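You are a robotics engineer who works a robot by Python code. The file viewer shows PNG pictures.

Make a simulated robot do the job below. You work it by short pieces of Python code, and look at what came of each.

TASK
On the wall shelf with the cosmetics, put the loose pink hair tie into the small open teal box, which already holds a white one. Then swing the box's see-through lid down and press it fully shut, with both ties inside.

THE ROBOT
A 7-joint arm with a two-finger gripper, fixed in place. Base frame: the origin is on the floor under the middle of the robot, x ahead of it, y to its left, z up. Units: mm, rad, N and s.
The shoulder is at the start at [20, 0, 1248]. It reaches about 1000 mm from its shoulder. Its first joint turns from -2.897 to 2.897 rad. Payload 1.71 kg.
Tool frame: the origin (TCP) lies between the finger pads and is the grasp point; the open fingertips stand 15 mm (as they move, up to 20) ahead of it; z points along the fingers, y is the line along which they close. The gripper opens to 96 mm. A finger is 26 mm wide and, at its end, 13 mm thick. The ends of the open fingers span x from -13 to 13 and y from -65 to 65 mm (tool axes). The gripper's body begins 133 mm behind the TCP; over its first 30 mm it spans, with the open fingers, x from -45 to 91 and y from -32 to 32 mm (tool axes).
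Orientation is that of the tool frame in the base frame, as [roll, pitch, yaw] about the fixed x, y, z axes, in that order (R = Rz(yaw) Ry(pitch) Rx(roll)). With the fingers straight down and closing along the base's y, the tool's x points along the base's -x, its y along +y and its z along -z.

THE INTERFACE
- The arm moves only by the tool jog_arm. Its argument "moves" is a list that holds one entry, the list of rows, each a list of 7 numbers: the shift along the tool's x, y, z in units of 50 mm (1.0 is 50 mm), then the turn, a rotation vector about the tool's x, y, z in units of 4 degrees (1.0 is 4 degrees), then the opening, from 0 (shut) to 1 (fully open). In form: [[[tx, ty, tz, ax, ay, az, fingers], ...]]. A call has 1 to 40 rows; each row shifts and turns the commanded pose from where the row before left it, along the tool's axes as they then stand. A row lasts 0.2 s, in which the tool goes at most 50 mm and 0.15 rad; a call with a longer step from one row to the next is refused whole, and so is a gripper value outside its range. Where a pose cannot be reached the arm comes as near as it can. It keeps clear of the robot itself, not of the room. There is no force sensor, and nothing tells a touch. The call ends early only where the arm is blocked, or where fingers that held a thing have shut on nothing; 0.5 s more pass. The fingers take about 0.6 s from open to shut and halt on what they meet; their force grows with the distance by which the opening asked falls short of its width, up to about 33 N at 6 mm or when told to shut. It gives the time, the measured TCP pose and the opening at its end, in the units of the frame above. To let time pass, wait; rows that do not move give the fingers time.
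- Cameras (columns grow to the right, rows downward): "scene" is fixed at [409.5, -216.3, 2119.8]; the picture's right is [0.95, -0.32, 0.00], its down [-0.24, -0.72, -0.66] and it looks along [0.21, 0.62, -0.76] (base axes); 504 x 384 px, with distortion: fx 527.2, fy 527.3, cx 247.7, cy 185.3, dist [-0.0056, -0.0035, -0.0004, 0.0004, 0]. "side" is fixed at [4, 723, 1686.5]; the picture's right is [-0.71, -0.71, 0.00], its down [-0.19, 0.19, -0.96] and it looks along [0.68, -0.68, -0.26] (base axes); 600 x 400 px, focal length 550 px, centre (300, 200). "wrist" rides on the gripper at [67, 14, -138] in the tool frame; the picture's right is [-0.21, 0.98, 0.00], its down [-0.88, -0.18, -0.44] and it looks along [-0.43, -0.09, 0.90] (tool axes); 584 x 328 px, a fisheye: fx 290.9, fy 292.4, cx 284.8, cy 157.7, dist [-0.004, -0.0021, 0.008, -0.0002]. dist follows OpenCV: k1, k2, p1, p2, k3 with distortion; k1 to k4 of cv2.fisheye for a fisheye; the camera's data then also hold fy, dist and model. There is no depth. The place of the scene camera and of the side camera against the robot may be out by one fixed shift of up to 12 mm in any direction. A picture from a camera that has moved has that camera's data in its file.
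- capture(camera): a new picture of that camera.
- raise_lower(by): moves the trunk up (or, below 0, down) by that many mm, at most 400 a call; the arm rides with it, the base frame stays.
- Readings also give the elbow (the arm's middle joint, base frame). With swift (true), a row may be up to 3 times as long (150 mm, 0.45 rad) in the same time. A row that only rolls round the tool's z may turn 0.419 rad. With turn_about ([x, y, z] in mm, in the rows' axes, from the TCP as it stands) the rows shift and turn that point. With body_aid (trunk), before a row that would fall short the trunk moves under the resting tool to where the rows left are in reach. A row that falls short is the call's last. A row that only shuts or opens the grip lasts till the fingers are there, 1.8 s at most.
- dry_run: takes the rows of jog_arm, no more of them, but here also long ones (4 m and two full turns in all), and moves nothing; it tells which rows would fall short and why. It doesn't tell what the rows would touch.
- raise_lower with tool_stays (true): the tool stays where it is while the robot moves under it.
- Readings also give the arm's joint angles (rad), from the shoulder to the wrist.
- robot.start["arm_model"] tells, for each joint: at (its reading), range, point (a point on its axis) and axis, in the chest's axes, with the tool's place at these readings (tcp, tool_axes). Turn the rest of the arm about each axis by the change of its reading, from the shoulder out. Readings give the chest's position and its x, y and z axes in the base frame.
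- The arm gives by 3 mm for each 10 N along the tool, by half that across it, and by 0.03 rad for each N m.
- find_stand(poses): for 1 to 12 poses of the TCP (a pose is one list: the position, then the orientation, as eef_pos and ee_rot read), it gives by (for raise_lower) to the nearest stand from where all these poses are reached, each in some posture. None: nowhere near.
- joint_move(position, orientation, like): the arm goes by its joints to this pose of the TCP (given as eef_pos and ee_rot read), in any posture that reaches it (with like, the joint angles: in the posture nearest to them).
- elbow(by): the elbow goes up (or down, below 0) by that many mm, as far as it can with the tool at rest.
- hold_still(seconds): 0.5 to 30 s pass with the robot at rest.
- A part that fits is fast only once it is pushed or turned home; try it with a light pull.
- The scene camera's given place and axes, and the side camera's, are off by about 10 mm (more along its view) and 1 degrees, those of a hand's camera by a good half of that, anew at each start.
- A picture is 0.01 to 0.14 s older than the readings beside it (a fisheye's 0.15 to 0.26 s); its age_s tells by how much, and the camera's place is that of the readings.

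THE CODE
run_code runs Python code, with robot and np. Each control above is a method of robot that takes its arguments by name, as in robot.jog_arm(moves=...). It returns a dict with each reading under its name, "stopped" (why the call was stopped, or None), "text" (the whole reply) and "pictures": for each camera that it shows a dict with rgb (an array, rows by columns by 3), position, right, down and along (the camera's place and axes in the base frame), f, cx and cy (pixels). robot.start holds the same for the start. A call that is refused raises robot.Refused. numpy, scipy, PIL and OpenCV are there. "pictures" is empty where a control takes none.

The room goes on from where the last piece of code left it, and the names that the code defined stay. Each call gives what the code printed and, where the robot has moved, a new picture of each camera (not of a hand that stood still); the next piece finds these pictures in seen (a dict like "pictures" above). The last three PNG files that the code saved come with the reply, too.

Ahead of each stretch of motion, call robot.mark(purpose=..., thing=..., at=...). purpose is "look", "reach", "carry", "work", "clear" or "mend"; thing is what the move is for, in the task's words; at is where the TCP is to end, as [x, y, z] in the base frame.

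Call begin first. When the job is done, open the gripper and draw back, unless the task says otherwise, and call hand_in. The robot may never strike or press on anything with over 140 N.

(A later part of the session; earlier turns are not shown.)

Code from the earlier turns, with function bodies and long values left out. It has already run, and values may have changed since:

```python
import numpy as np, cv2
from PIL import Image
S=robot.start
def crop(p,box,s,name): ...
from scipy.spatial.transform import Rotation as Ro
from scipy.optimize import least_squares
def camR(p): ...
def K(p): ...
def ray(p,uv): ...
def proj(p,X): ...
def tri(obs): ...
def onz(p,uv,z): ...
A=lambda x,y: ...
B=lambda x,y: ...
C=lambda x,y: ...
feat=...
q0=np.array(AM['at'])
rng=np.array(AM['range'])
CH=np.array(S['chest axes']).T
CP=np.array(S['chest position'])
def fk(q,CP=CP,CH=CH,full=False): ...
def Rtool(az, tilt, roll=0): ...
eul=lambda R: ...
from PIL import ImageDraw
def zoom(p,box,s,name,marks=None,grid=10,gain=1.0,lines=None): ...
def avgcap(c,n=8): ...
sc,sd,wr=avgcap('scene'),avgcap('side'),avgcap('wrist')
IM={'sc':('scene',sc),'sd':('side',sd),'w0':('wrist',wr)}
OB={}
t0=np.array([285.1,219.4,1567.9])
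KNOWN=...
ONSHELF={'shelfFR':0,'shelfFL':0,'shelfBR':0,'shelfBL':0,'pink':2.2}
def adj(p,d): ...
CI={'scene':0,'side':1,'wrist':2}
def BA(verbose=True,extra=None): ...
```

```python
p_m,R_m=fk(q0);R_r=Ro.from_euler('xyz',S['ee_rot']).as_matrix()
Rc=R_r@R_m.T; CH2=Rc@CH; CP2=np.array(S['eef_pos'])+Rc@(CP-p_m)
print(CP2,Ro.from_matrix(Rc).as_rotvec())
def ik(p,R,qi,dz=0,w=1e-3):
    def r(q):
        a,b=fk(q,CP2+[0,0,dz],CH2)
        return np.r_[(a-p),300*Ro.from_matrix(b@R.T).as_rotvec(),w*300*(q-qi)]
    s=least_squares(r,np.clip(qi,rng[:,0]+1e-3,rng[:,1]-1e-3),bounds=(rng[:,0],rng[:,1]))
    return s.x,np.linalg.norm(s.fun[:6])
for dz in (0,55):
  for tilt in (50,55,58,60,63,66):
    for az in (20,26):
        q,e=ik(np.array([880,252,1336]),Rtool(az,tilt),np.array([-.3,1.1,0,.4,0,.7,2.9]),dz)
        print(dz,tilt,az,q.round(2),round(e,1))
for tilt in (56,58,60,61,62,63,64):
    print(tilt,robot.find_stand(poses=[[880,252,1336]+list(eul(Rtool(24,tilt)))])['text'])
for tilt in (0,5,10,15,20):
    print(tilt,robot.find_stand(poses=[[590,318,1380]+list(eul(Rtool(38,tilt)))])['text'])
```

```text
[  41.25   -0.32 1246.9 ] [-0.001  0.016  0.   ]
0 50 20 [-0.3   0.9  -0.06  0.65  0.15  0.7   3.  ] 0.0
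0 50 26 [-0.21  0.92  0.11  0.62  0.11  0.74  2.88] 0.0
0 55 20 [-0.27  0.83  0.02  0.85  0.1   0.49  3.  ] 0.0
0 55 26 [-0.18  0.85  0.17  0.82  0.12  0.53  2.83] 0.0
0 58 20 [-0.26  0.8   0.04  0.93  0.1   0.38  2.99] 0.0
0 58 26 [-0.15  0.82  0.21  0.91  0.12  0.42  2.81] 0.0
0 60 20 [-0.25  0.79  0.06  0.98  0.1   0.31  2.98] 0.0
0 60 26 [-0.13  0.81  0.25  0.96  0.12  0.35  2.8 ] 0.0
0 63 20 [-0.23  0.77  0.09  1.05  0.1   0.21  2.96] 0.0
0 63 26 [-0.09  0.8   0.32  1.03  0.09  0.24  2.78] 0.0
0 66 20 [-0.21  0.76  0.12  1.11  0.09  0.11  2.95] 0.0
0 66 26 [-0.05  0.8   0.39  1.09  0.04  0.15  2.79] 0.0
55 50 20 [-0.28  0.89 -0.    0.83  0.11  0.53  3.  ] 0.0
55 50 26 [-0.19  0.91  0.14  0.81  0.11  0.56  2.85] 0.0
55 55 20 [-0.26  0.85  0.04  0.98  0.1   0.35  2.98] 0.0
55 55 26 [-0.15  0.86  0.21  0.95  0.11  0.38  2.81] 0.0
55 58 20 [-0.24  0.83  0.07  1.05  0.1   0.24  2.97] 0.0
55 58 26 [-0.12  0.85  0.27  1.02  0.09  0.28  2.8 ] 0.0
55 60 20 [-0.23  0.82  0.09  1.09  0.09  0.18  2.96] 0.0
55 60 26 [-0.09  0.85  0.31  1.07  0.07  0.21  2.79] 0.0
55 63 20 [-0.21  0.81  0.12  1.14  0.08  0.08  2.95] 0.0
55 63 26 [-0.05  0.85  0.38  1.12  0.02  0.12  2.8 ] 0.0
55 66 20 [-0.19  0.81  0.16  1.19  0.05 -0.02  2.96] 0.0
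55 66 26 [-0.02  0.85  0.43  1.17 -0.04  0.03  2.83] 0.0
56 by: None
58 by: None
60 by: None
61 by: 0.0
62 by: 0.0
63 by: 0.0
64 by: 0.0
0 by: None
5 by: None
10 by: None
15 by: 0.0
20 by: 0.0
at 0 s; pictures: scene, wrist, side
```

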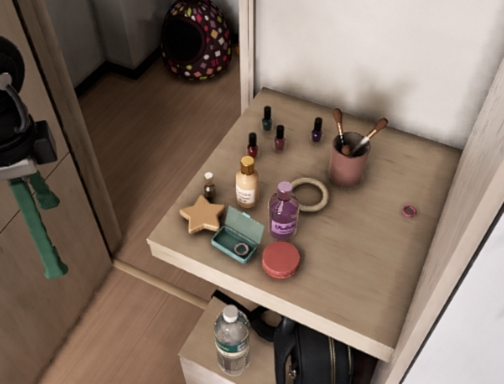

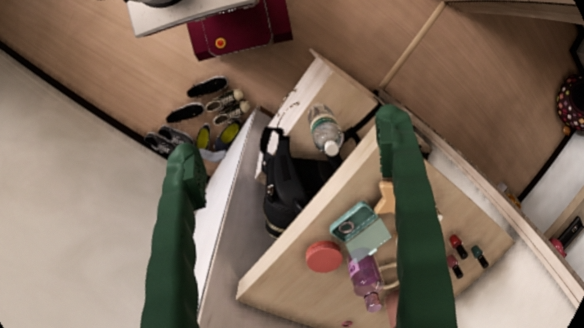

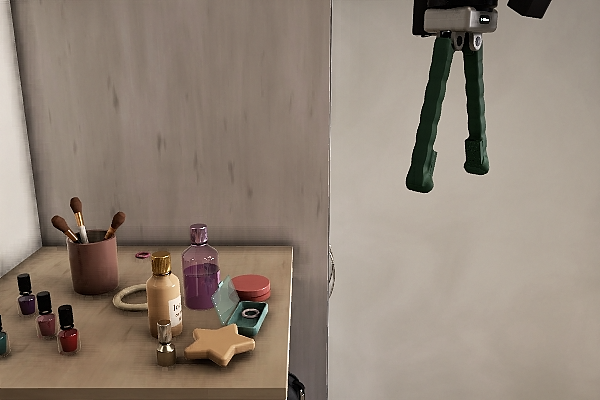

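```python
from scipy.interpolate import PchipInterpolator
CMD={'p':np.array(S['eef_pos'],float),'R':Ro.from_euler('xyz',S['ee_rot']).as_matrix(),'g':1.0}
def rows_from(poses,p=None,R=None):
    p=CMD['p'] if p is None else p;R=CMD['R'] if R is None else R
    rows=[]
    for p1,R1,g in poses:
        rows.append([*(R.T@(p1-p)/50),*(np.degrees(Ro.from_matrix(R.T@R1).as_rotvec())/4),float(np.clip(g,0,1))])
        p,R=p1,R1
    return [[float(v) for v in r] for r in rows]
def path(W,n,ts=None,ease=.7):
    # W: rows of x,y,z,az,tilt,roll,g
    W=np.array(W,float)
    if ts is None:
        d=np.linalg.norm(np.diff(W[:,:3],axis=0),axis=1)+4*np.linalg.norm(np.diff(W[:,3:6],axis=0),axis=1)+1e-3
        ts=np.r_[0,np.cumsum(d)]/d.sum()
    f=PchipInterpolator(ts,W);u=np.arange(1,n+1)/n;u=(1-ease)*u+ease*(3*u**2-2*u**3)
    return [(w[:3],Rtool(*w[3:6]),w[6]) for w in f(u)]
def chk(rows):
    r=np.array(rows);return np.linalg.norm(r[:,:3],axis=1).max()*50,np.radians(np.linalg.norm(r[:,3:6],axis=1).max()*4)
W0=[285.1,219.4,1567.9,30,0,-150,1]
print(Ro.from_matrix(Rtool(*W0[3:6]).T@CMD['R']).as_rotvec())
for tilt in (40,44,47,50,53,56):
    Pp=path([W0,[600,205,1530,30,42,-10,.6],[835,228,1400,26,tilt+3,0,.45],[880,252,1336,26,tilt,0,.45]],38)
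    rows=rows_from(Pp)
    r=robot.dry_run(moves=[rows]);print(tilt,chk(rows),r['text'])
```

```text
[ 0.001 -0.003 -0.002]
40 (np.float64(36.93050073833525), np.float64(0.14020817280245246)) would fall short: row 33, 34, 35, 36, 37, 38 (row 33: the arm is stretched; short by 24.0 mm and 0.0 rad; no clear posture reaches the last pose from here; it does with the tool turned by [0.227, -0.471, 0.0] rad about the base axes; with body_aid the robot looks for a place from which the rows are in reach)
44 (np.float64(36.56634437892652), np.float64(0.13946588280445385)) would fall short: row 35, 36, 37, 38 (row 35: the arm is stretched; short by 15.0 mm and 0.017 rad; no clear posture reaches the last pose from here; it does with the tool turned by [0.227, -0.471, 0.0] rad about the base axes; with body_aid the robot looks for a place from which the rows are in reach)
47 (np.float64(36.042446928409056), np.float64(0.13948788830266698)) would fall short: row 37, 38 (row 37: the arm is stretched; short by 13.0 mm and 0.017 rad; the last pose is in reach with the trunk moved by 50.0 mm; with body_aid the robot looks for a place from which the rows are in reach)
50 (np.float64(35.38383234554039), np.float64(0.13983324066615777)) every row is in reach
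53 (np.float64(34.6489675371562), np.float64(0.14039252471099115)) every row is in reach
56 (np.float64(33.87799534093757), np.float64(0.14109367746466292)) every row is in reach
at 0 s; pictures: scene, wrist, side
```

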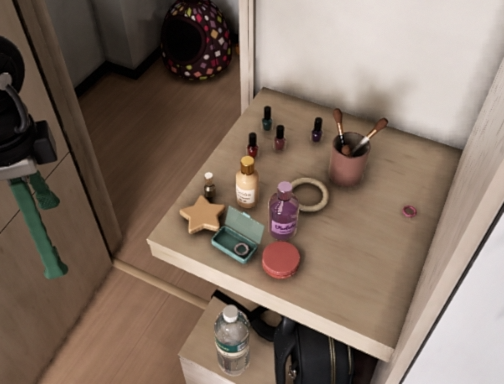

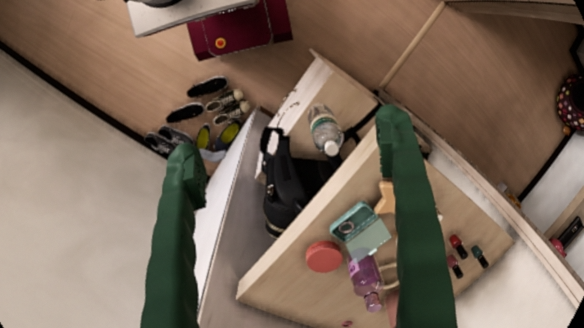

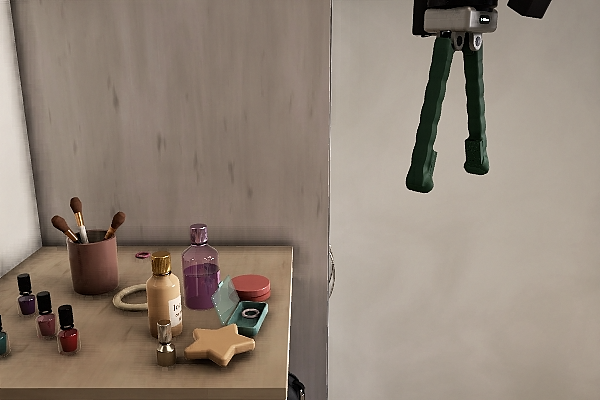

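```python
LOG=[]
def run(Pp,dry=True,**kw):
    rows=rows_from(Pp);print('max step',chk(rows))
    if dry:
        t=robot.dry_run(moves=[rows])['text']
        if 'every row is in reach' not in t: print(t);return None
    r=robot.jog_arm(moves=[rows],**kw)
    CMD['p'],CMD['R'],CMD['g']=Pp[-1]
    Rm=Ro.from_euler('xyz',r['ee_rot']).as_matrix()
    print(r['text']);print('stopped',r['stopped'],'| err',np.array(r['eef_pos'])-CMD['p'],Ro.from_matrix(Rm@CMD['R'].T).as_rotvec())
    LOG.append((dict(CMD),r));return r
W1=[500,212,1525,32,38,-25,.45]
robot.mark(purpose='reach',thing='loose pink hair tie',at=[880,252,1336])
r=run(path([W0,W1],22,ease=.5))
```

```text
max step (np.float64(12.437651651318756), np.float64(0.12756164546116458))
clock: 5.0
eef_pos: [500.9, 210.2, 1525.0]
ee_rot: [2.82, -0.592, 1.096]
opening: 42.7
joint angles: [-0.702, -0.068, -0.297, 1.508, 0.086, 1.028, 2.52]
elbow: [34.3, -2.8, 1651.7]
joints allow a turn about the tool's z of: [0.524, -5.411]
trunk travel left (down, up): [-327.0, 58.0]
chest position: [20.5, -0.2, 1247.3]
chest axes: [[0.9999, 0.0001, -0.0164], [-0.0001, 1.0, 0.0001], [0.0164, -0.0001, 0.9999]]
stopped None | err [ 0.9 -1.8  0. ] [-0.001 -0.002  0.002]
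at 5 s; pictures: scene, wrist, side
```

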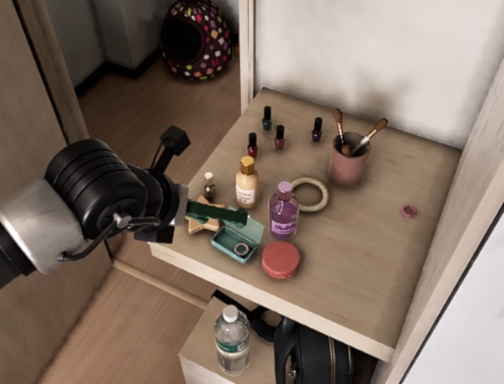

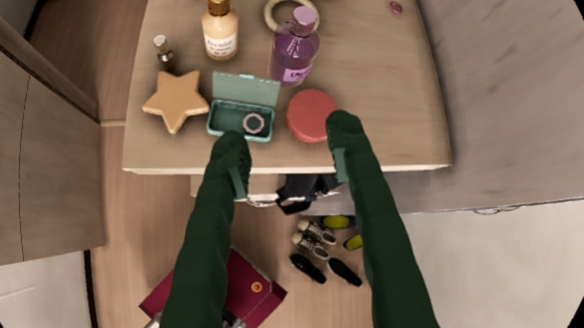

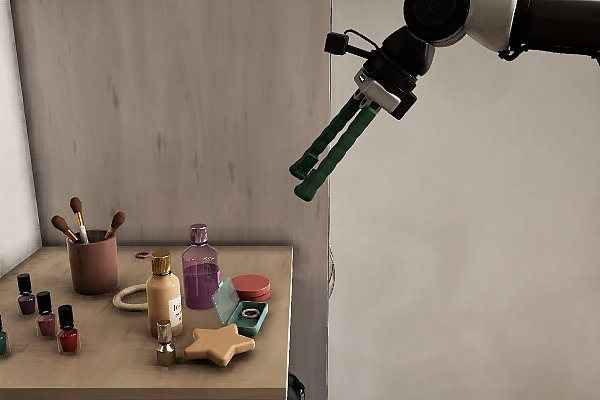

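```python
r1=r;sc1,sd1,w1=avgcap('scene'),avgcap('side'),avgcap('wrist')
zoom(w1,(135,0,345,180),6,'a.png')
zoom(w1,(310,0,470,190),6,'b.png')
zoom(sd1,(275,130,355,210),12,'c.png',gain=1.6)
```

```text
at 5 s; pictures: a.png, b.png, c.png
```

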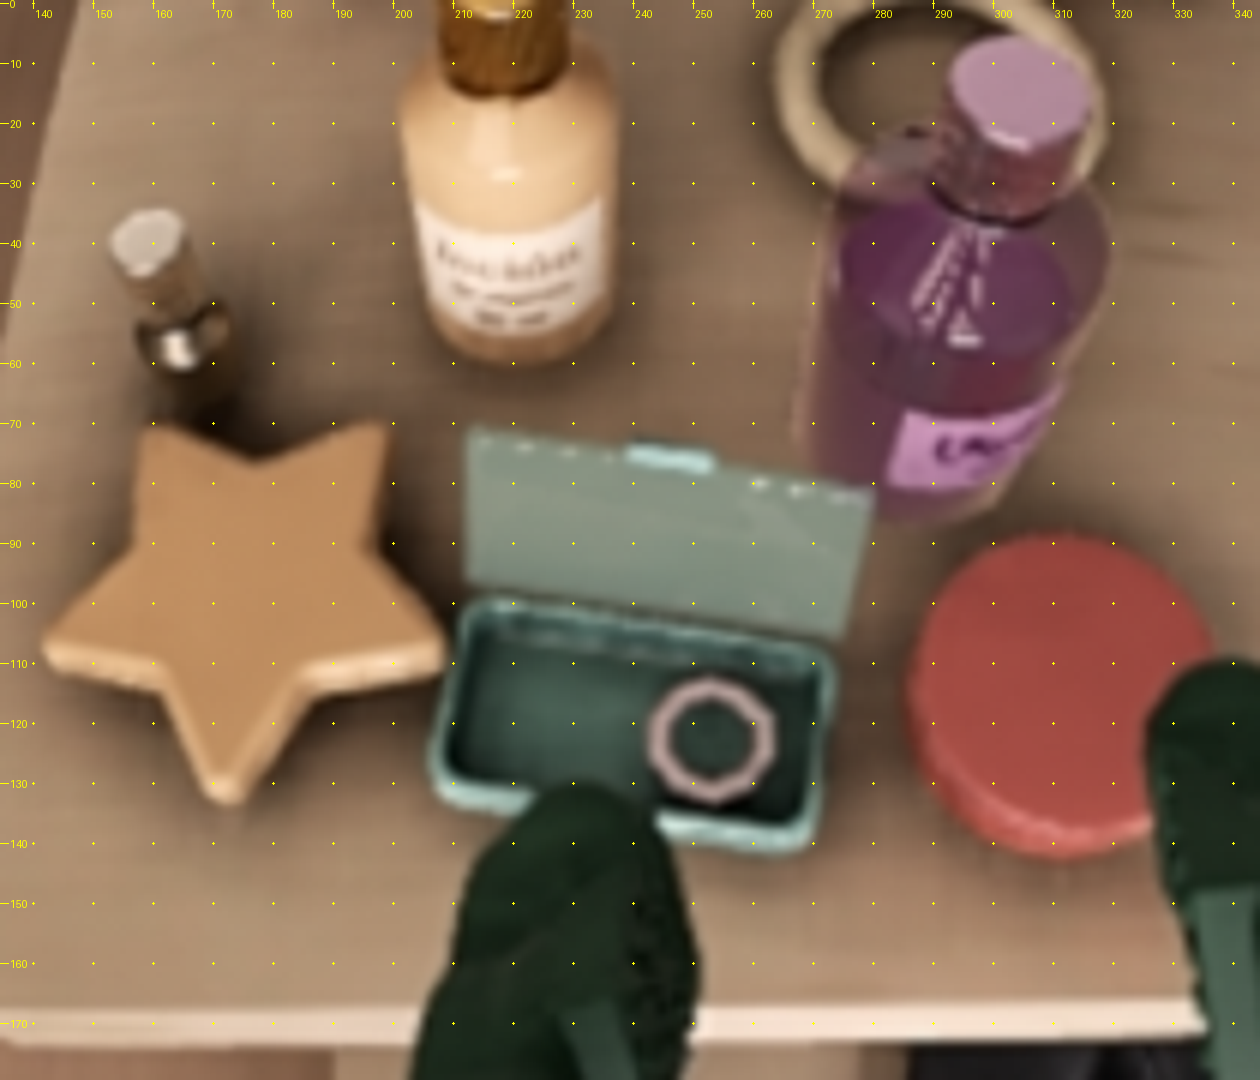

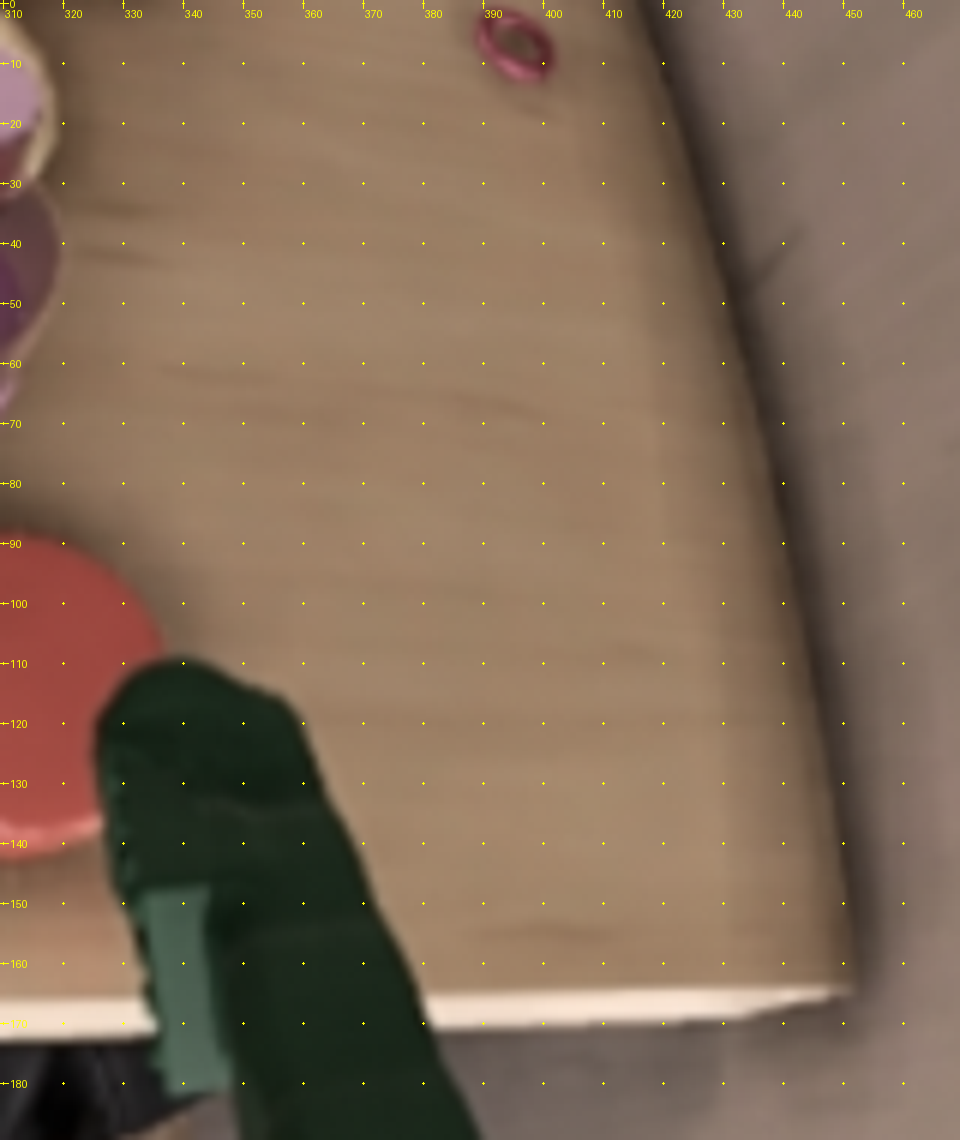

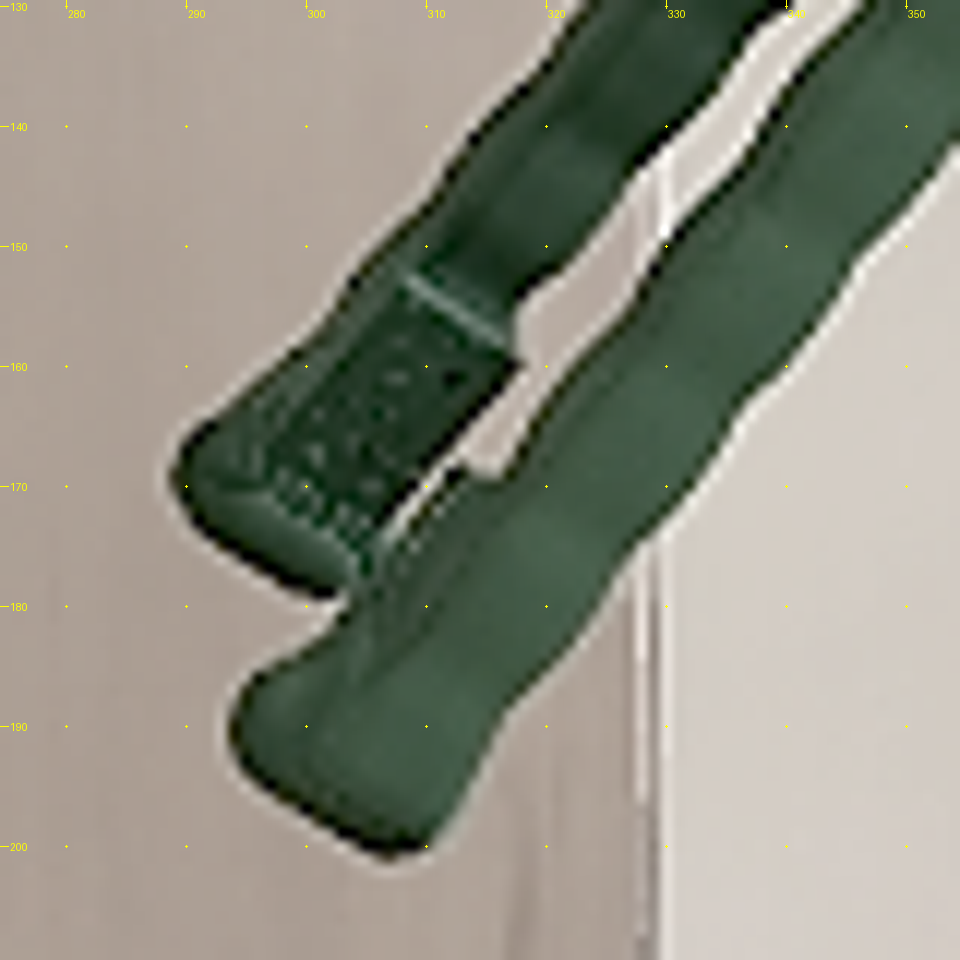

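```python
IM['w1']=('wrist',w1)
for k,uv in {'pink':(395.4,6.8),'white':(253.1,122.8),'purpcap':(304.6,14.7),'lidL':(212.0,70.6),'lidR':(280.3,81.1),'hinL':(212.0,96.4),'hinR':(275.2,105.6),'tab':(246.1,75.9),'smallcap':(159.2,39.8),'shelfFR':(451.5,164.0)}.items(): OB[k]['w1']=uv
def pose(r): return np.array(r['eef_pos']),Ro.from_euler('xyz',r['ee_rot']).as_matrix()
p,R=pose(r1)
IM['sd1']=('side',sd1);IM['sc1']=('scene',sc1)
D,ZS,X=BA()
cam=lambda c,p:adj(p,D[CI[c]])
def fing(p,R,yc,zc=12.5):
    return np.array([p+R@[x,s*yc,zc] for s in (1,-1) for x in (-6.5,0,6.5)])
ims=[zoom(sd1,(275,140,345,210),8,None,gain=1.6,marks=proj(cam('side',sd1),fing(p,R,30))),
zoom(sc1,(200,180,270,250),8,None,gain=1.6,marks=proj(cam('scene',sc1),fing(p,R,30)))]
def hcat(ims,name):
    o=Image.new('RGB',(sum(i.width for i in ims),max(i.height for i in ims)));x=0
    for i in ims:o.paste(i,(x,0));x+=i.width
    o.save(name)
hcat(ims,'a.png')
zoom(w1,(190,90,390,220),6,'b.png',gain=2,marks=proj(cam('wrist',w1),fing(p,R,30)))
zoom(w1,(105,150,145,190),12,'c.png')
for uv in [(416.5,0),(431,48),(440,88),(451,160)]:
    P=onz(cam('wrist',w1),uv,ZS);print(P,(X['pink']-P)@[-.7035,.7107,0])
```

```text
pink [ 881.1  253.4 1322. ] {'sc': [0.3, -0.1], 'sd': [0.0, 0.1], 'w0': [0.1, -0.7], 'w1': [0.0, 0.1]}
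white [ 552.3  271.  1327.8] {'sc': [0.0, 0.1], 'sd': [0.2, -0.0], 'w0': [-0.1, -0.1], 'w1': [-0.1, -0.3]}
redtop [ 609.5  225.  1341.8] {'sc': [-0.1, -0.0], 'sd': [-0.0, 0.1], 'w0': [-0.1, 0.2]}
purpcap [ 637.5  292.8 1442.7] {'sc': [-0.0, 0.2], 'sd': [-0.1, 0.2], 'w0': [-0.1, 0.6], 'w1': [-0.2, 0.0]}
goldcap [ 599.4  378.  1433.4] {'sc': [-0.0, 0.1], 'sd': [-0.1, -0.0]}
lidL [ 551.2  337.2 1374.9] {'sc': [-0.1, -0.3], 'sd': [-0.2, 0.1], 'w0': [0.1, 0.0], 'w1': [0.2, 0.4]}
lidR [ 596.2  274.4 1374.7] {'sc': [-0.1, -0.5], 'sd': [-0.1, -0.1], 'w0': [-0.4, -0.1], 'w1': [0.0, 0.1]}
shelfFR [ 722.5   21.7 1319.6] {'sc': [-0.2, 0.4], 'sd': [0.0, -0.1], 'w0': [0.1, 0.1], 'w1': [-0.0, -0.3]}
shelfFL [ 396.7  351.  1319.4] {'sc': [0.0, -0.2], 'sd': [0.1, -0.1]}
shelfBR [1068.1  363.7 1319.5] {'sc': [-0.0, -0.2], 'sd': [0.1, -0.0]}
shelfBL [ 742.8  691.7 1319.4] {'sc': [-0.2, -0.0], 'w0': [-0.0, 0.2]}
redpolish [ 647.4  487.8 1380.4] {'sc': [0.1, 0.0], 'sd': [0.1, 0.1], 'w0': [0.2, 0.1]}
pinkpolish [ 707.3  491.  1380.5] {'sc': [-0.0, 0.2], 'sd': [-0.0, 0.0], 'w0': [0.2, 0.2]}
purppolish [ 788.8  487.4 1380.3] {'sc': [-0.1, 0.3], 'sd': [-0.1, -0.2]}
smallcap [ 535.8  417.9 1374.3] {'sc': [-0.2, 0.2], 'sd': [-0.1, -0.0], 'w1': [0.1, -0.1]}
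hinL [ 538.9  328.8 1335.9] {'sc': [0.1, -0.0], 'sd': [-0.0, -0.3], 'w0': [0.1, -0.5], 'w1': [0.1, -0.0]}
hinR [ 584.3  265.4 1336. ] {'sc': [0.2, -0.1], 'sd': [-0.2, 0.1], 'w0': [-0.4, 0.2], 'w1': [-0.3, 0.2]}
tab [ 573.4  305.2 1376.1] {'sc': [0.0, -0.0], 'sd': [0.3, -0.0], 'w0': [0.2, -0.3], 'w1': [0.2, -0.2]}
sd [-0.7  0.6];sd [1.2 0.3];sc [-0.6 -0.5];sc [1.4 1.6];w0 [-0.9  1.7];w0 [-1.5  2.9];
D [[-2.469 14.446 -5.157 -0.009 -0.004  0.005]
 [ 1.071  1.219  0.835  0.     0.004  0.002]
 [-1.689  1.668  6.776  0.     0.007 -0.001]] zs 1319.5227129885611 2.9160789478457505 pink sd [4.284 1.767 2.981] wrist sd [1.268 1.437 1.983 0.003 0.003 0.004]
[ 945.155  236.656 1319.523] 56.93787829400453
[ 867.637  160.061 1319.523] 56.839641061543695
[ 812.485  107.608 1319.523] 55.31822672775547
[ 726.509   25.868 1319.523] 52.92648720712168
at 5 s; pictures: a.png, b.png, c.png
```

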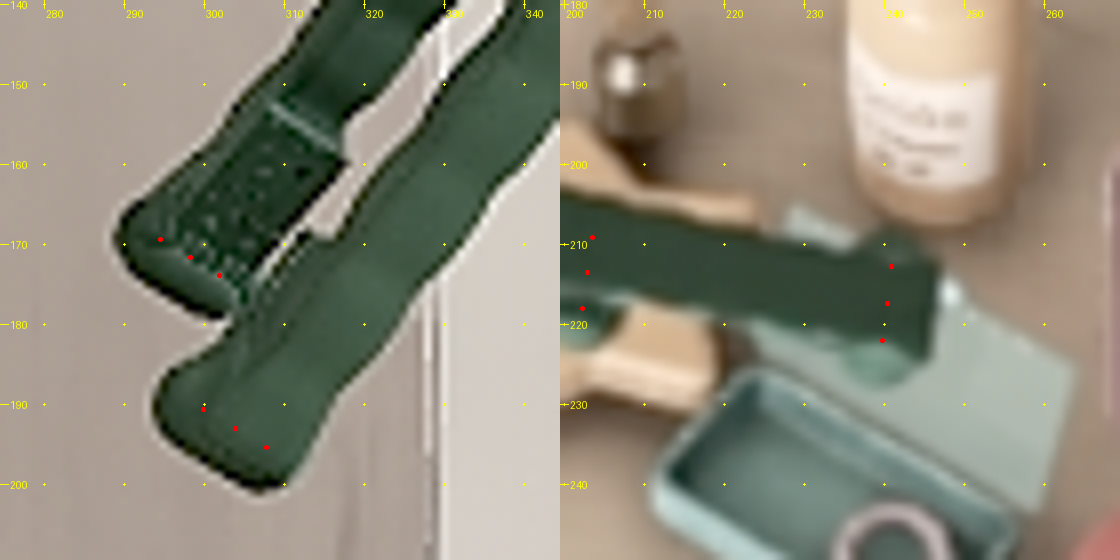

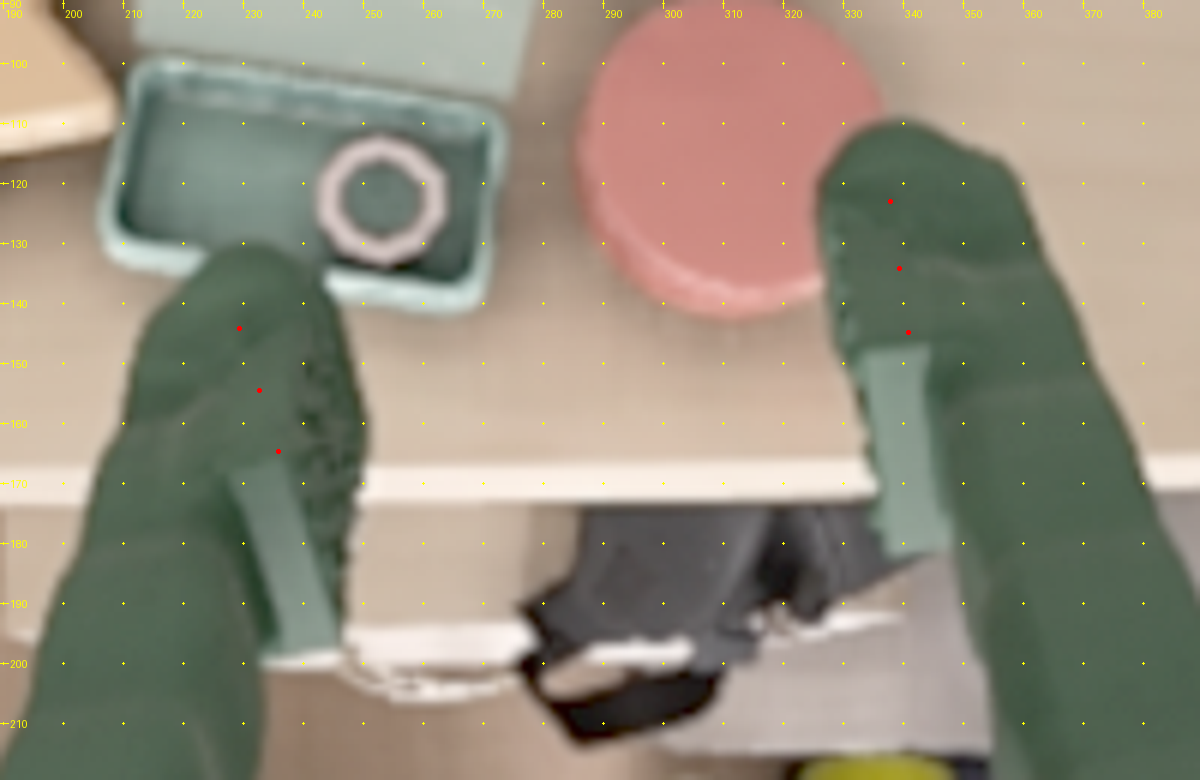

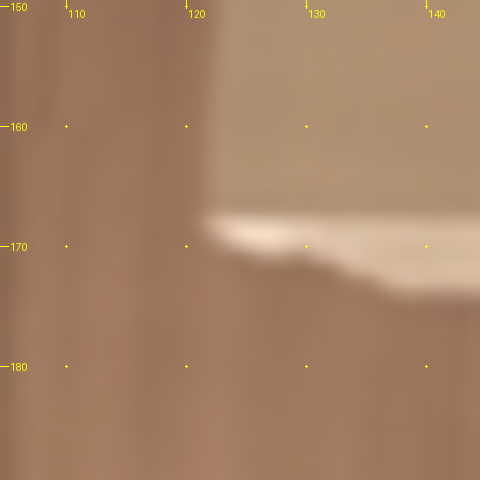

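```python
OB['shelfFL']['w1']=(121.5,167.4)
W2=[848,238,1378,26,54,0,.42]
robot.mark(purpose='reach',thing='loose pink hair tie',at=[876,251,1338])
r=r2=run(path([W1,[700,208,1480,28,49,-6,.42],W2],15,ease=.8))
sc2,sd2,w2=avgcap('scene'),avgcap('side'),avgcap('wrist')
zoom(w2,(190,50,390,220),6,'a.png',marks=proj(cam('wrist',w2),X['pink']))
zoom(sd2,(110,180,220,280),10,'b.png',gain=1.4)
zoom(sc2,(350,160,440,250),10,'c.png',gain=1.4)
```

```text
max step (np.float64(35.33738543714199), np.float64(0.06433359751632982))
clock: 9.0
eef_pos: [846.8, 237.4, 1379.0]
ee_rot: [3.139, -0.938, 0.456]
opening: 40.0
joint angles: [-0.393, 0.731, -0.354, 0.932, 0.705, 0.639, 2.543]
elbow: [296.1, 102.8, 1523.9]
joints allow a turn about the tool's z of: [0.524, -6.283]
trunk travel left (down, up): [-327.0, 58.0]
chest position: [20.9, -0.0, 1247.2]
chest axes: [[0.9999, 0.0001, -0.0167], [-0.0001, 1.0, 0.0], [0.0167, 0.0, 0.9999]]
stopped None | err [-1.2 -0.6  1. ] [-0.003  0.003  0.   ]
at 9 s; pictures: scene, wrist, side, a.png, b.png, c.png
```

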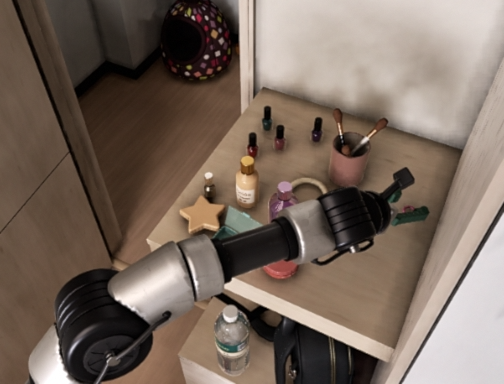

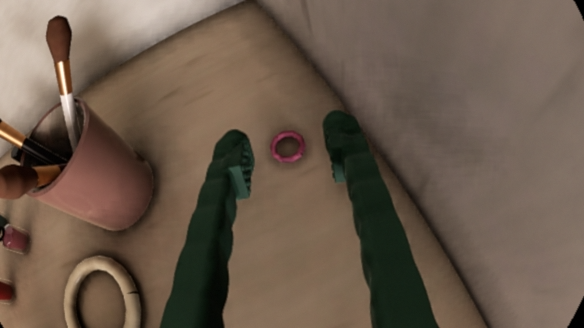

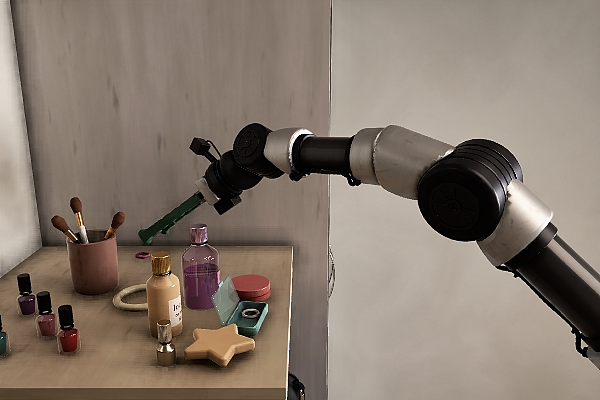

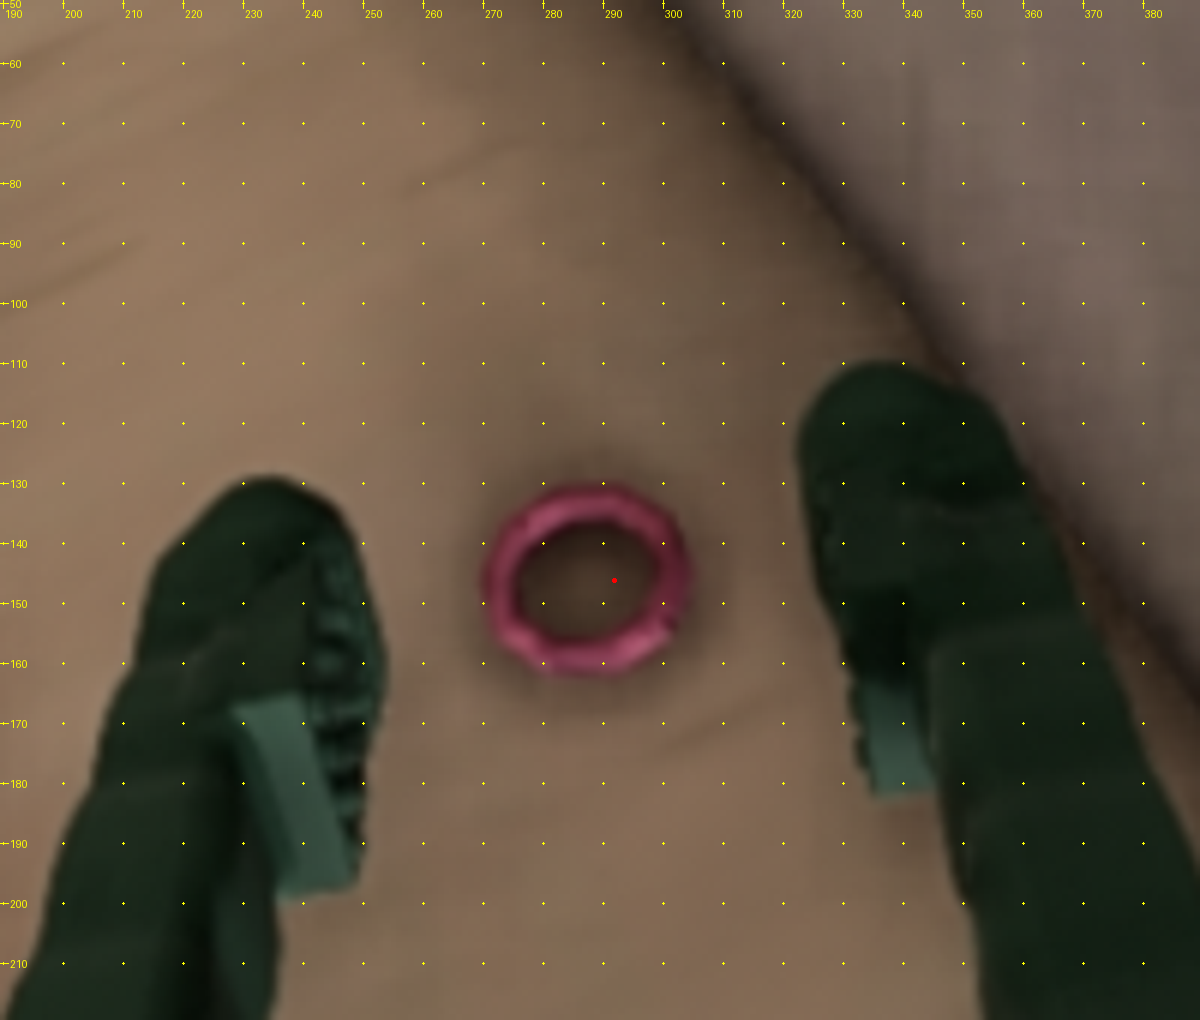

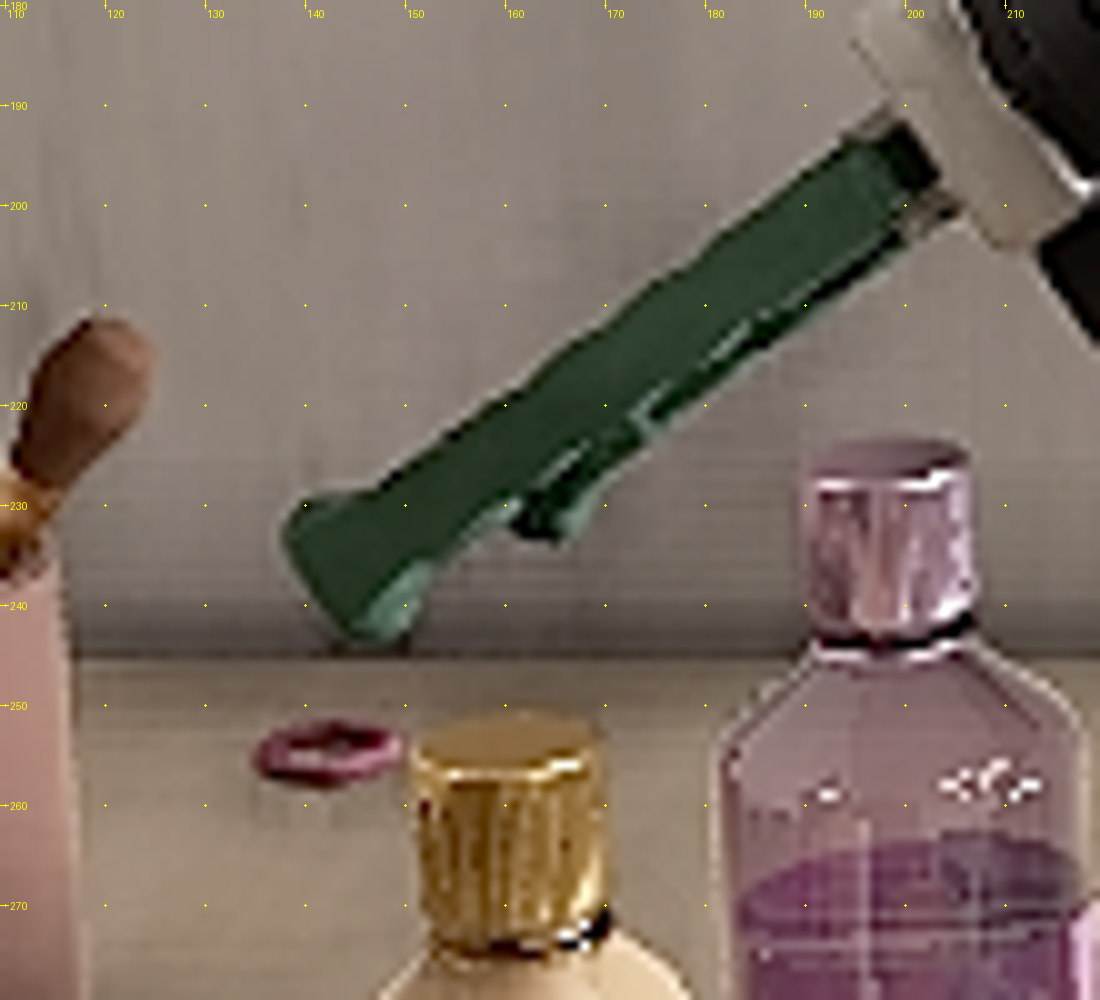

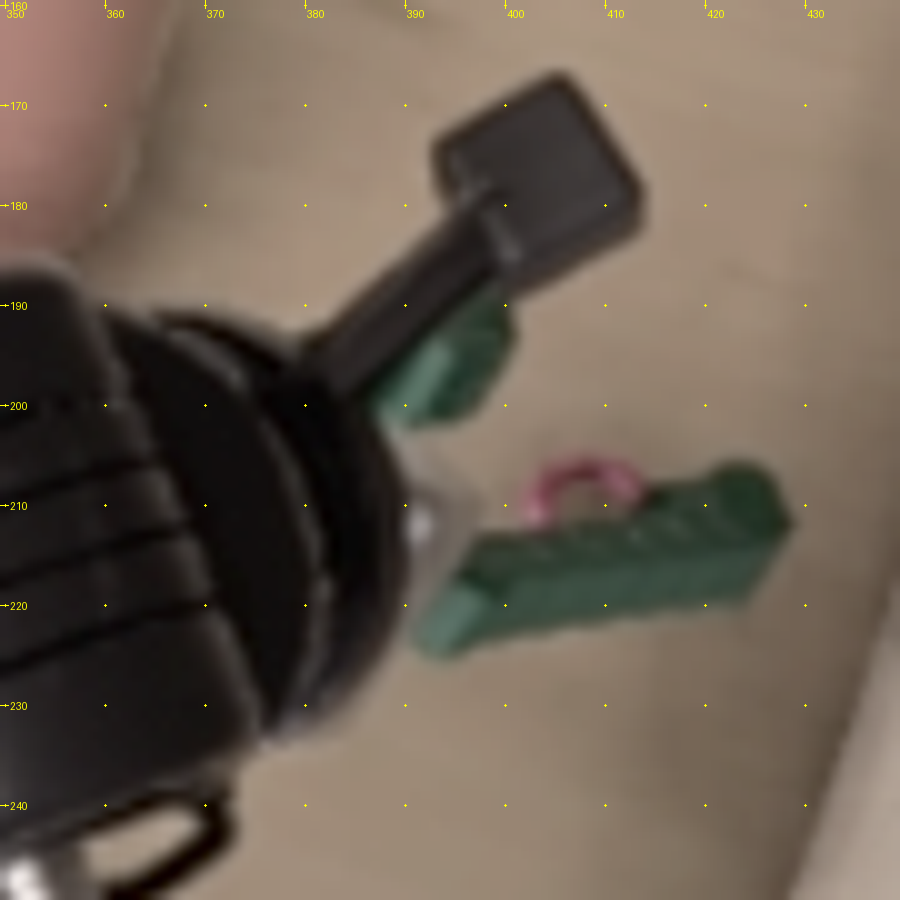

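```python
IM['w2']=('wrist',w2);IM['sd2']=('side',sd2);IM['sc2']=('scene',sc2)
def pinkfit(p,box):
    a=p['rgb'][box[1]:box[3],box[0]:box[2]].astype(float)
    m=(a[...,0]+a[...,2]-2*a[...,1])/(a.sum(2)+20);m-=np.median(m)
    m=cv2.resize(m,None,fx=8,fy=8,interpolation=cv2.INTER_CUBIC)
    b=(m>.45*np.percentile(m,99.5)).astype(np.uint8)
    c=max(cv2.findContours(b,cv2.RETR_EXTERNAL,cv2.CHAIN_APPROX_NONE)[0],key=len)
    (x,y),(w,h),an=cv2.fitEllipse(c)
    return np.array([(x+.5)/8-.5+box[0],(y+.5)/8-.5+box[1]]),w/8,h/8,an
for n,b in (('sc',(395,197,423,225)),('sd',(130,246,153,264)),('w2',(260,120,315,172))):
    f=pinkfit(IM[n][1],b);print(n,f,OB['pink'].get(n));OB['pink'][n]=f[0]
p1,R1=pose(r1);p2,R2=pose(r2)
KNOWN=KNOWN[:4]+[('sd1',p1+R1@[0,-30,12.5],(303.6,193.0),1),('sd1',p1+R1@[0,30,12.5],(297.6,171.8),1),
('sd2',p2+R2@[0,-28.6,12.5],(144.6,236.2),.8),
('w2',p2+R2@[6.5,-28.6,12.5],(234.3,141.7),2),('w2',p2+R2@[6.5,28.6,12.5],(336,122.5),2)]
D,ZS,X=BA()
for n in ('sc','sd','w2'):
    c=cam(*IM[n]);print(n,np.linalg.norm(c['position']-X['pink']))
hcat([zoom(sd2,(120,205,180,265),9,None,gain=1.6,marks=proj(cam('side',sd2),fing(p2,R2,28.6))),
zoom(sc2,(380,175,440,235),9,None,gain=1.6,marks=proj(cam('scene',sc2),fing(p2,R2,28.6)))],'a.png')
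zoom(w2,(190,90,390,220),6,'b.png',gain=2,marks=proj(cam('wrist',w2),fing(p2,R2,28.6)))
```

```text
sc (array([409.102, 211.025]), 11.592999458312988, 14.425491333007812, 101.97164154052734) (409.0, 211.0)
sd (array([143.459, 253.576]), 2.5680429935455322, 10.398431777954102, 87.86067962646484) (142.25, 254.5)
w2 (array([287.367, 146.31 ]), 32.00376892089844, 35.15095901489258, 74.00545501708984) None
pink [ 877.3  255.5 1325.3] {'sc': [0.2, -0.3], 'sd': [-0.8, 0.5], 'w0': [0.1, -0.2], 'w1': [-0.1, 0.3], 'w2': [0.3, 0.2]}
white [ 550.6  271.2 1329.5] {'sc': [0.1, 0.2], 'sd': [0.4, -0.0], 'w0': [-0.1, -0.2], 'w1': [-0.1, -0.6]}
redtop [ 608.   225.9 1343.5] {'sc': [-0.0, -0.0], 'sd': [0.1, 0.1], 'w0': [0.0, 0.2]}
purpcap [ 635.6  293.6 1444. ] {'sc': [0.0, 0.2], 'sd': [-0.1, 0.1], 'w0': [-0.2, 0.5], 'w1': [-0.3, -0.0]}
goldcap [ 596.7  378.4 1434.6] {'sc': [-0.1, 0.2], 'sd': [-0.1, -0.1]}
lidL [ 549.1  337.3 1376.3] {'sc': [-0.1, -0.3], 'sd': [-0.1, 0.0], 'w0': [0.1, -0.1], 'w1': [0.2, 0.2]}
lidR [ 594.4  274.9 1376.2] {'sc': [0.0, -0.4], 'sd': [-0.0, -0.1], 'w0': [-0.4, -0.2], 'w1': [-0.1, -0.0]}
shelfFR [ 721.7   23.9 1322.2] {'sc': [-0.1, 0.4], 'sd': [0.2, -0.3], 'w0': [0.2, 0.2], 'w1': [-0.2, -0.4]}
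shelfFL [ 394.4  351.3 1322. ] {'sc': [-0.4, -1.0], 'sd': [-0.1, -0.1], 'w1': [0.4, 0.4]}
shelfBR [1062.5  367.  1322.1] {'sc': [-0.0, -0.4], 'sd': [0.2, -0.0]}
shelfBL [ 735.9  690.1 1322.2] {'sc': [-0.3, 0.1], 'w0': [0.1, 0.5]}
redpolish [ 643.5  487.9 1381.9] {'sc': [0.2, 0.1], 'sd': [0.1, 0.1], 'w0': [0.3, 0.1]}
pinkpolish [ 703.1  491.5 1382. ] {'sc': [-0.0, 0.3], 'sd': [-0.0, 0.1], 'w0': [0.3, 0.3]}
purppolish [ 784.2  488.4 1381.9] {'sc': [-0.1, 0.3], 'sd': [-0.1, -0.2]}
smallcap [ 532.9  417.8 1375.8] {'sc': [-0.2, 0.2], 'sd': [-0.0, -0.0], 'w1': [0.1, -0.1]}
hinL [ 536.8  328.9 1337.6] {'sc': [0.1, 0.0], 'sd': [0.1, -0.3], 'w0': [0.0, -0.6], 'w1': [0.1, -0.2]}
hinR [ 582.6  265.8 1337.7] {'sc': [0.3, -0.0], 'sd': [-0.1, 0.1], 'w0': [-0.4, 0.1], 'w1': [-0.4, 0.0]}
tab [ 571.4  305.5 1377.6] {'sc': [0.1, 0.1], 'sd': [0.4, -0.1], 'w0': [0.2, -0.5], 'w1': [0.2, -0.4]}
sd [-1.8  0.8];sd [1.2 0.7];sc [ 0.  -0.7];sc [1.3 1.5];sd1 [-0.1  0.5];sd1 [0.5 0.2];sd2 [-0.3 -0.3];w2 [-1.2  1.5];w2 [-0.   1.7];
D [[ 1.636 12.595 -3.482 -0.01  -0.011  0.   ]
 [ 6.08   2.278  3.091  0.002 -0.002  0.001]
 [-2.27   3.266  5.126  0.003  0.007 -0.008]] zs 1322.310412928418 1.1986331299735156 pink sd [1.052 0.743 1.265] wrist sd [0.854 0.857 1.197 0.002 0.002 0.002]
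sc 1037.8199085831147
sd 1052.8549113968218
w2 212.45760132027797
at 9 s; pictures: a.png, b.png
```

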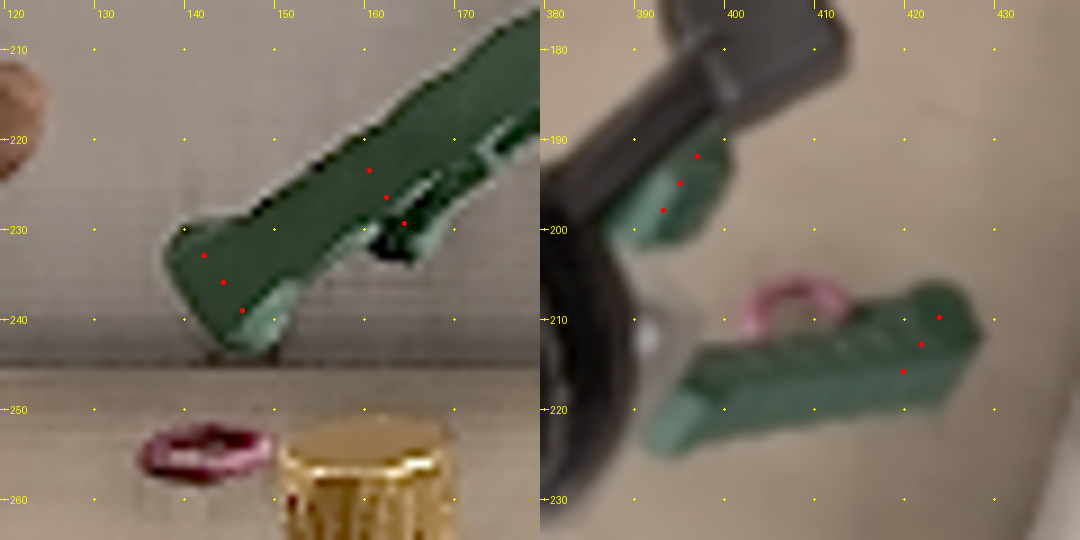

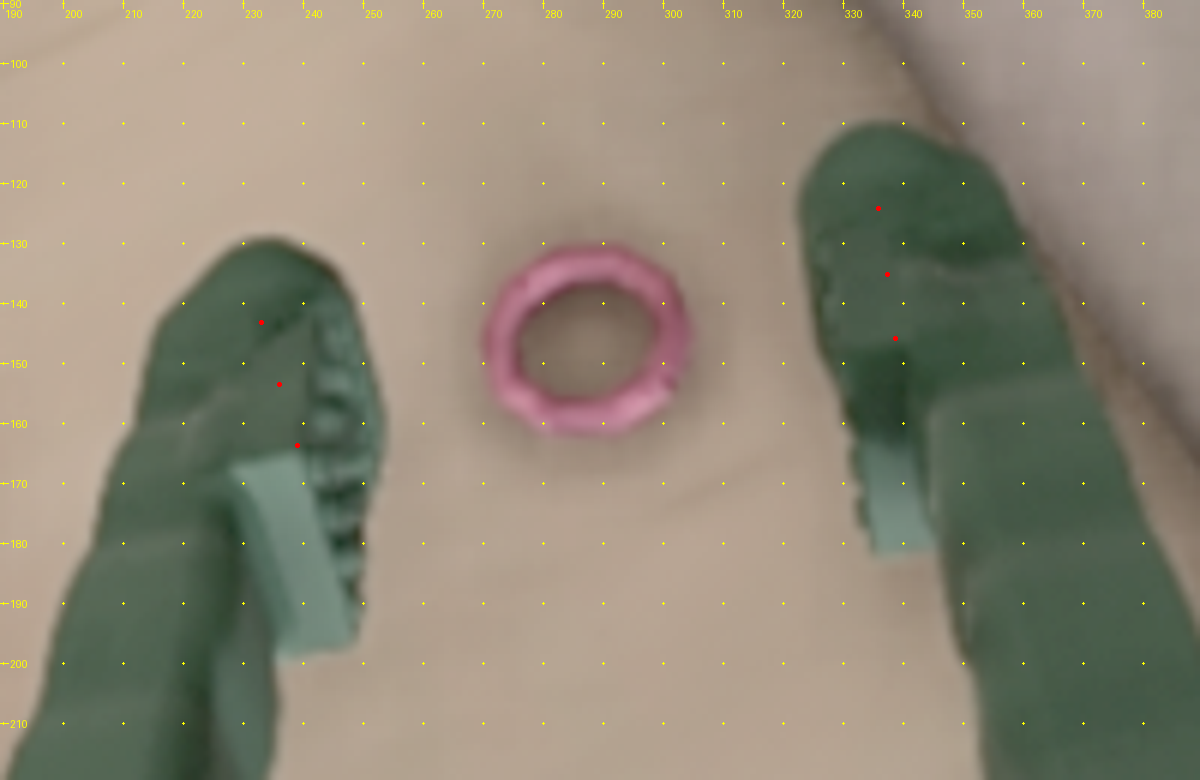

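```python
OB['pink']['sd']=(142.3,254.7)
D,ZS,X=BA(False);print(X['pink'])
h=lambda az:np.array([np.cos(np.radians(az)),np.sin(np.radians(az)),0])
g=X['pink']-7*h(26)
W3=[g[0]+.5,g[1]+.3,ZS+26,26,53,0,.42];print(W3)
robot.mark(purpose='reach',thing='loose pink hair tie',at=[float(g[0]),float(g[1]),float(ZS+20)])
r=r3=run(path([W2,W3],5,ease=.8))
sc3,sd3,w3=avgcap('scene'),avgcap('side'),avgcap('wrist');p3,R3=pose(r3)
zoom(w3,(190,90,390,220),6,'a.png',gain=1.5,marks=np.vstack([proj(cam('wrist',w3),X['pink']),proj(cam('wrist',w3),fing(p3,R3,28.6))]))
hcat([zoom(sd3,(110,215,170,275),9,None,gain=1.6,marks=proj(cam('side',sd3),fing(p3,R3,28.6))),
zoom(sc3,(380,175,440,235),9,None,gain=1.6,marks=proj(cam('scene',sc3),fing(p3,R3,28.6)))],'b.png')
```

```text
D [[ 1.076 12.323 -3.362 -0.011 -0.01   0.   ]
 [ 5.265  3.017  3.022  0.003 -0.001  0.001]
 [-2.352  3.181  5.478  0.002  0.007 -0.008]] zs 1321.9030014315144 1.1847719150262819 pink sd [1.042 0.731 1.228] wrist sd [0.852 0.859 1.186 0.002 0.002 0.002]
[ 877.827  255.967 1324.377]
[np.float64(872.0351306503426), np.float64(253.19868430929967), np.float64(1347.9030014315144), 26, 53, 0, 0.42]
max step (np.float64(11.461381338676377), np.float64(0.004831071369520257))
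clock: 10.3
eef_pos: [871.2, 250.7, 1350.4]
ee_rot: [-3.136, -0.923, 0.45]
opening: 40.0
joint angles: [-0.382, 0.848, -0.368, 0.782, 0.696, 0.681, 2.602]
elbow: [326.7, 109.0, 1486.2]
joints allow a turn about the tool's z of: [0.349, -6.109]
trunk travel left (down, up): [-327.0, 58.0]
chest position: [20.9, -0.0, 1247.2]
chest axes: [[0.9999, 0.0, -0.0167], [0.0, 1.0, -0.0001], [0.0167, 0.0001, 0.9999]]
stopped None | err [-0.835 -2.499  2.497] [0.002 0.003 0.001]
at 10 s; pictures: scene, wrist, side, a.png, b.png
```

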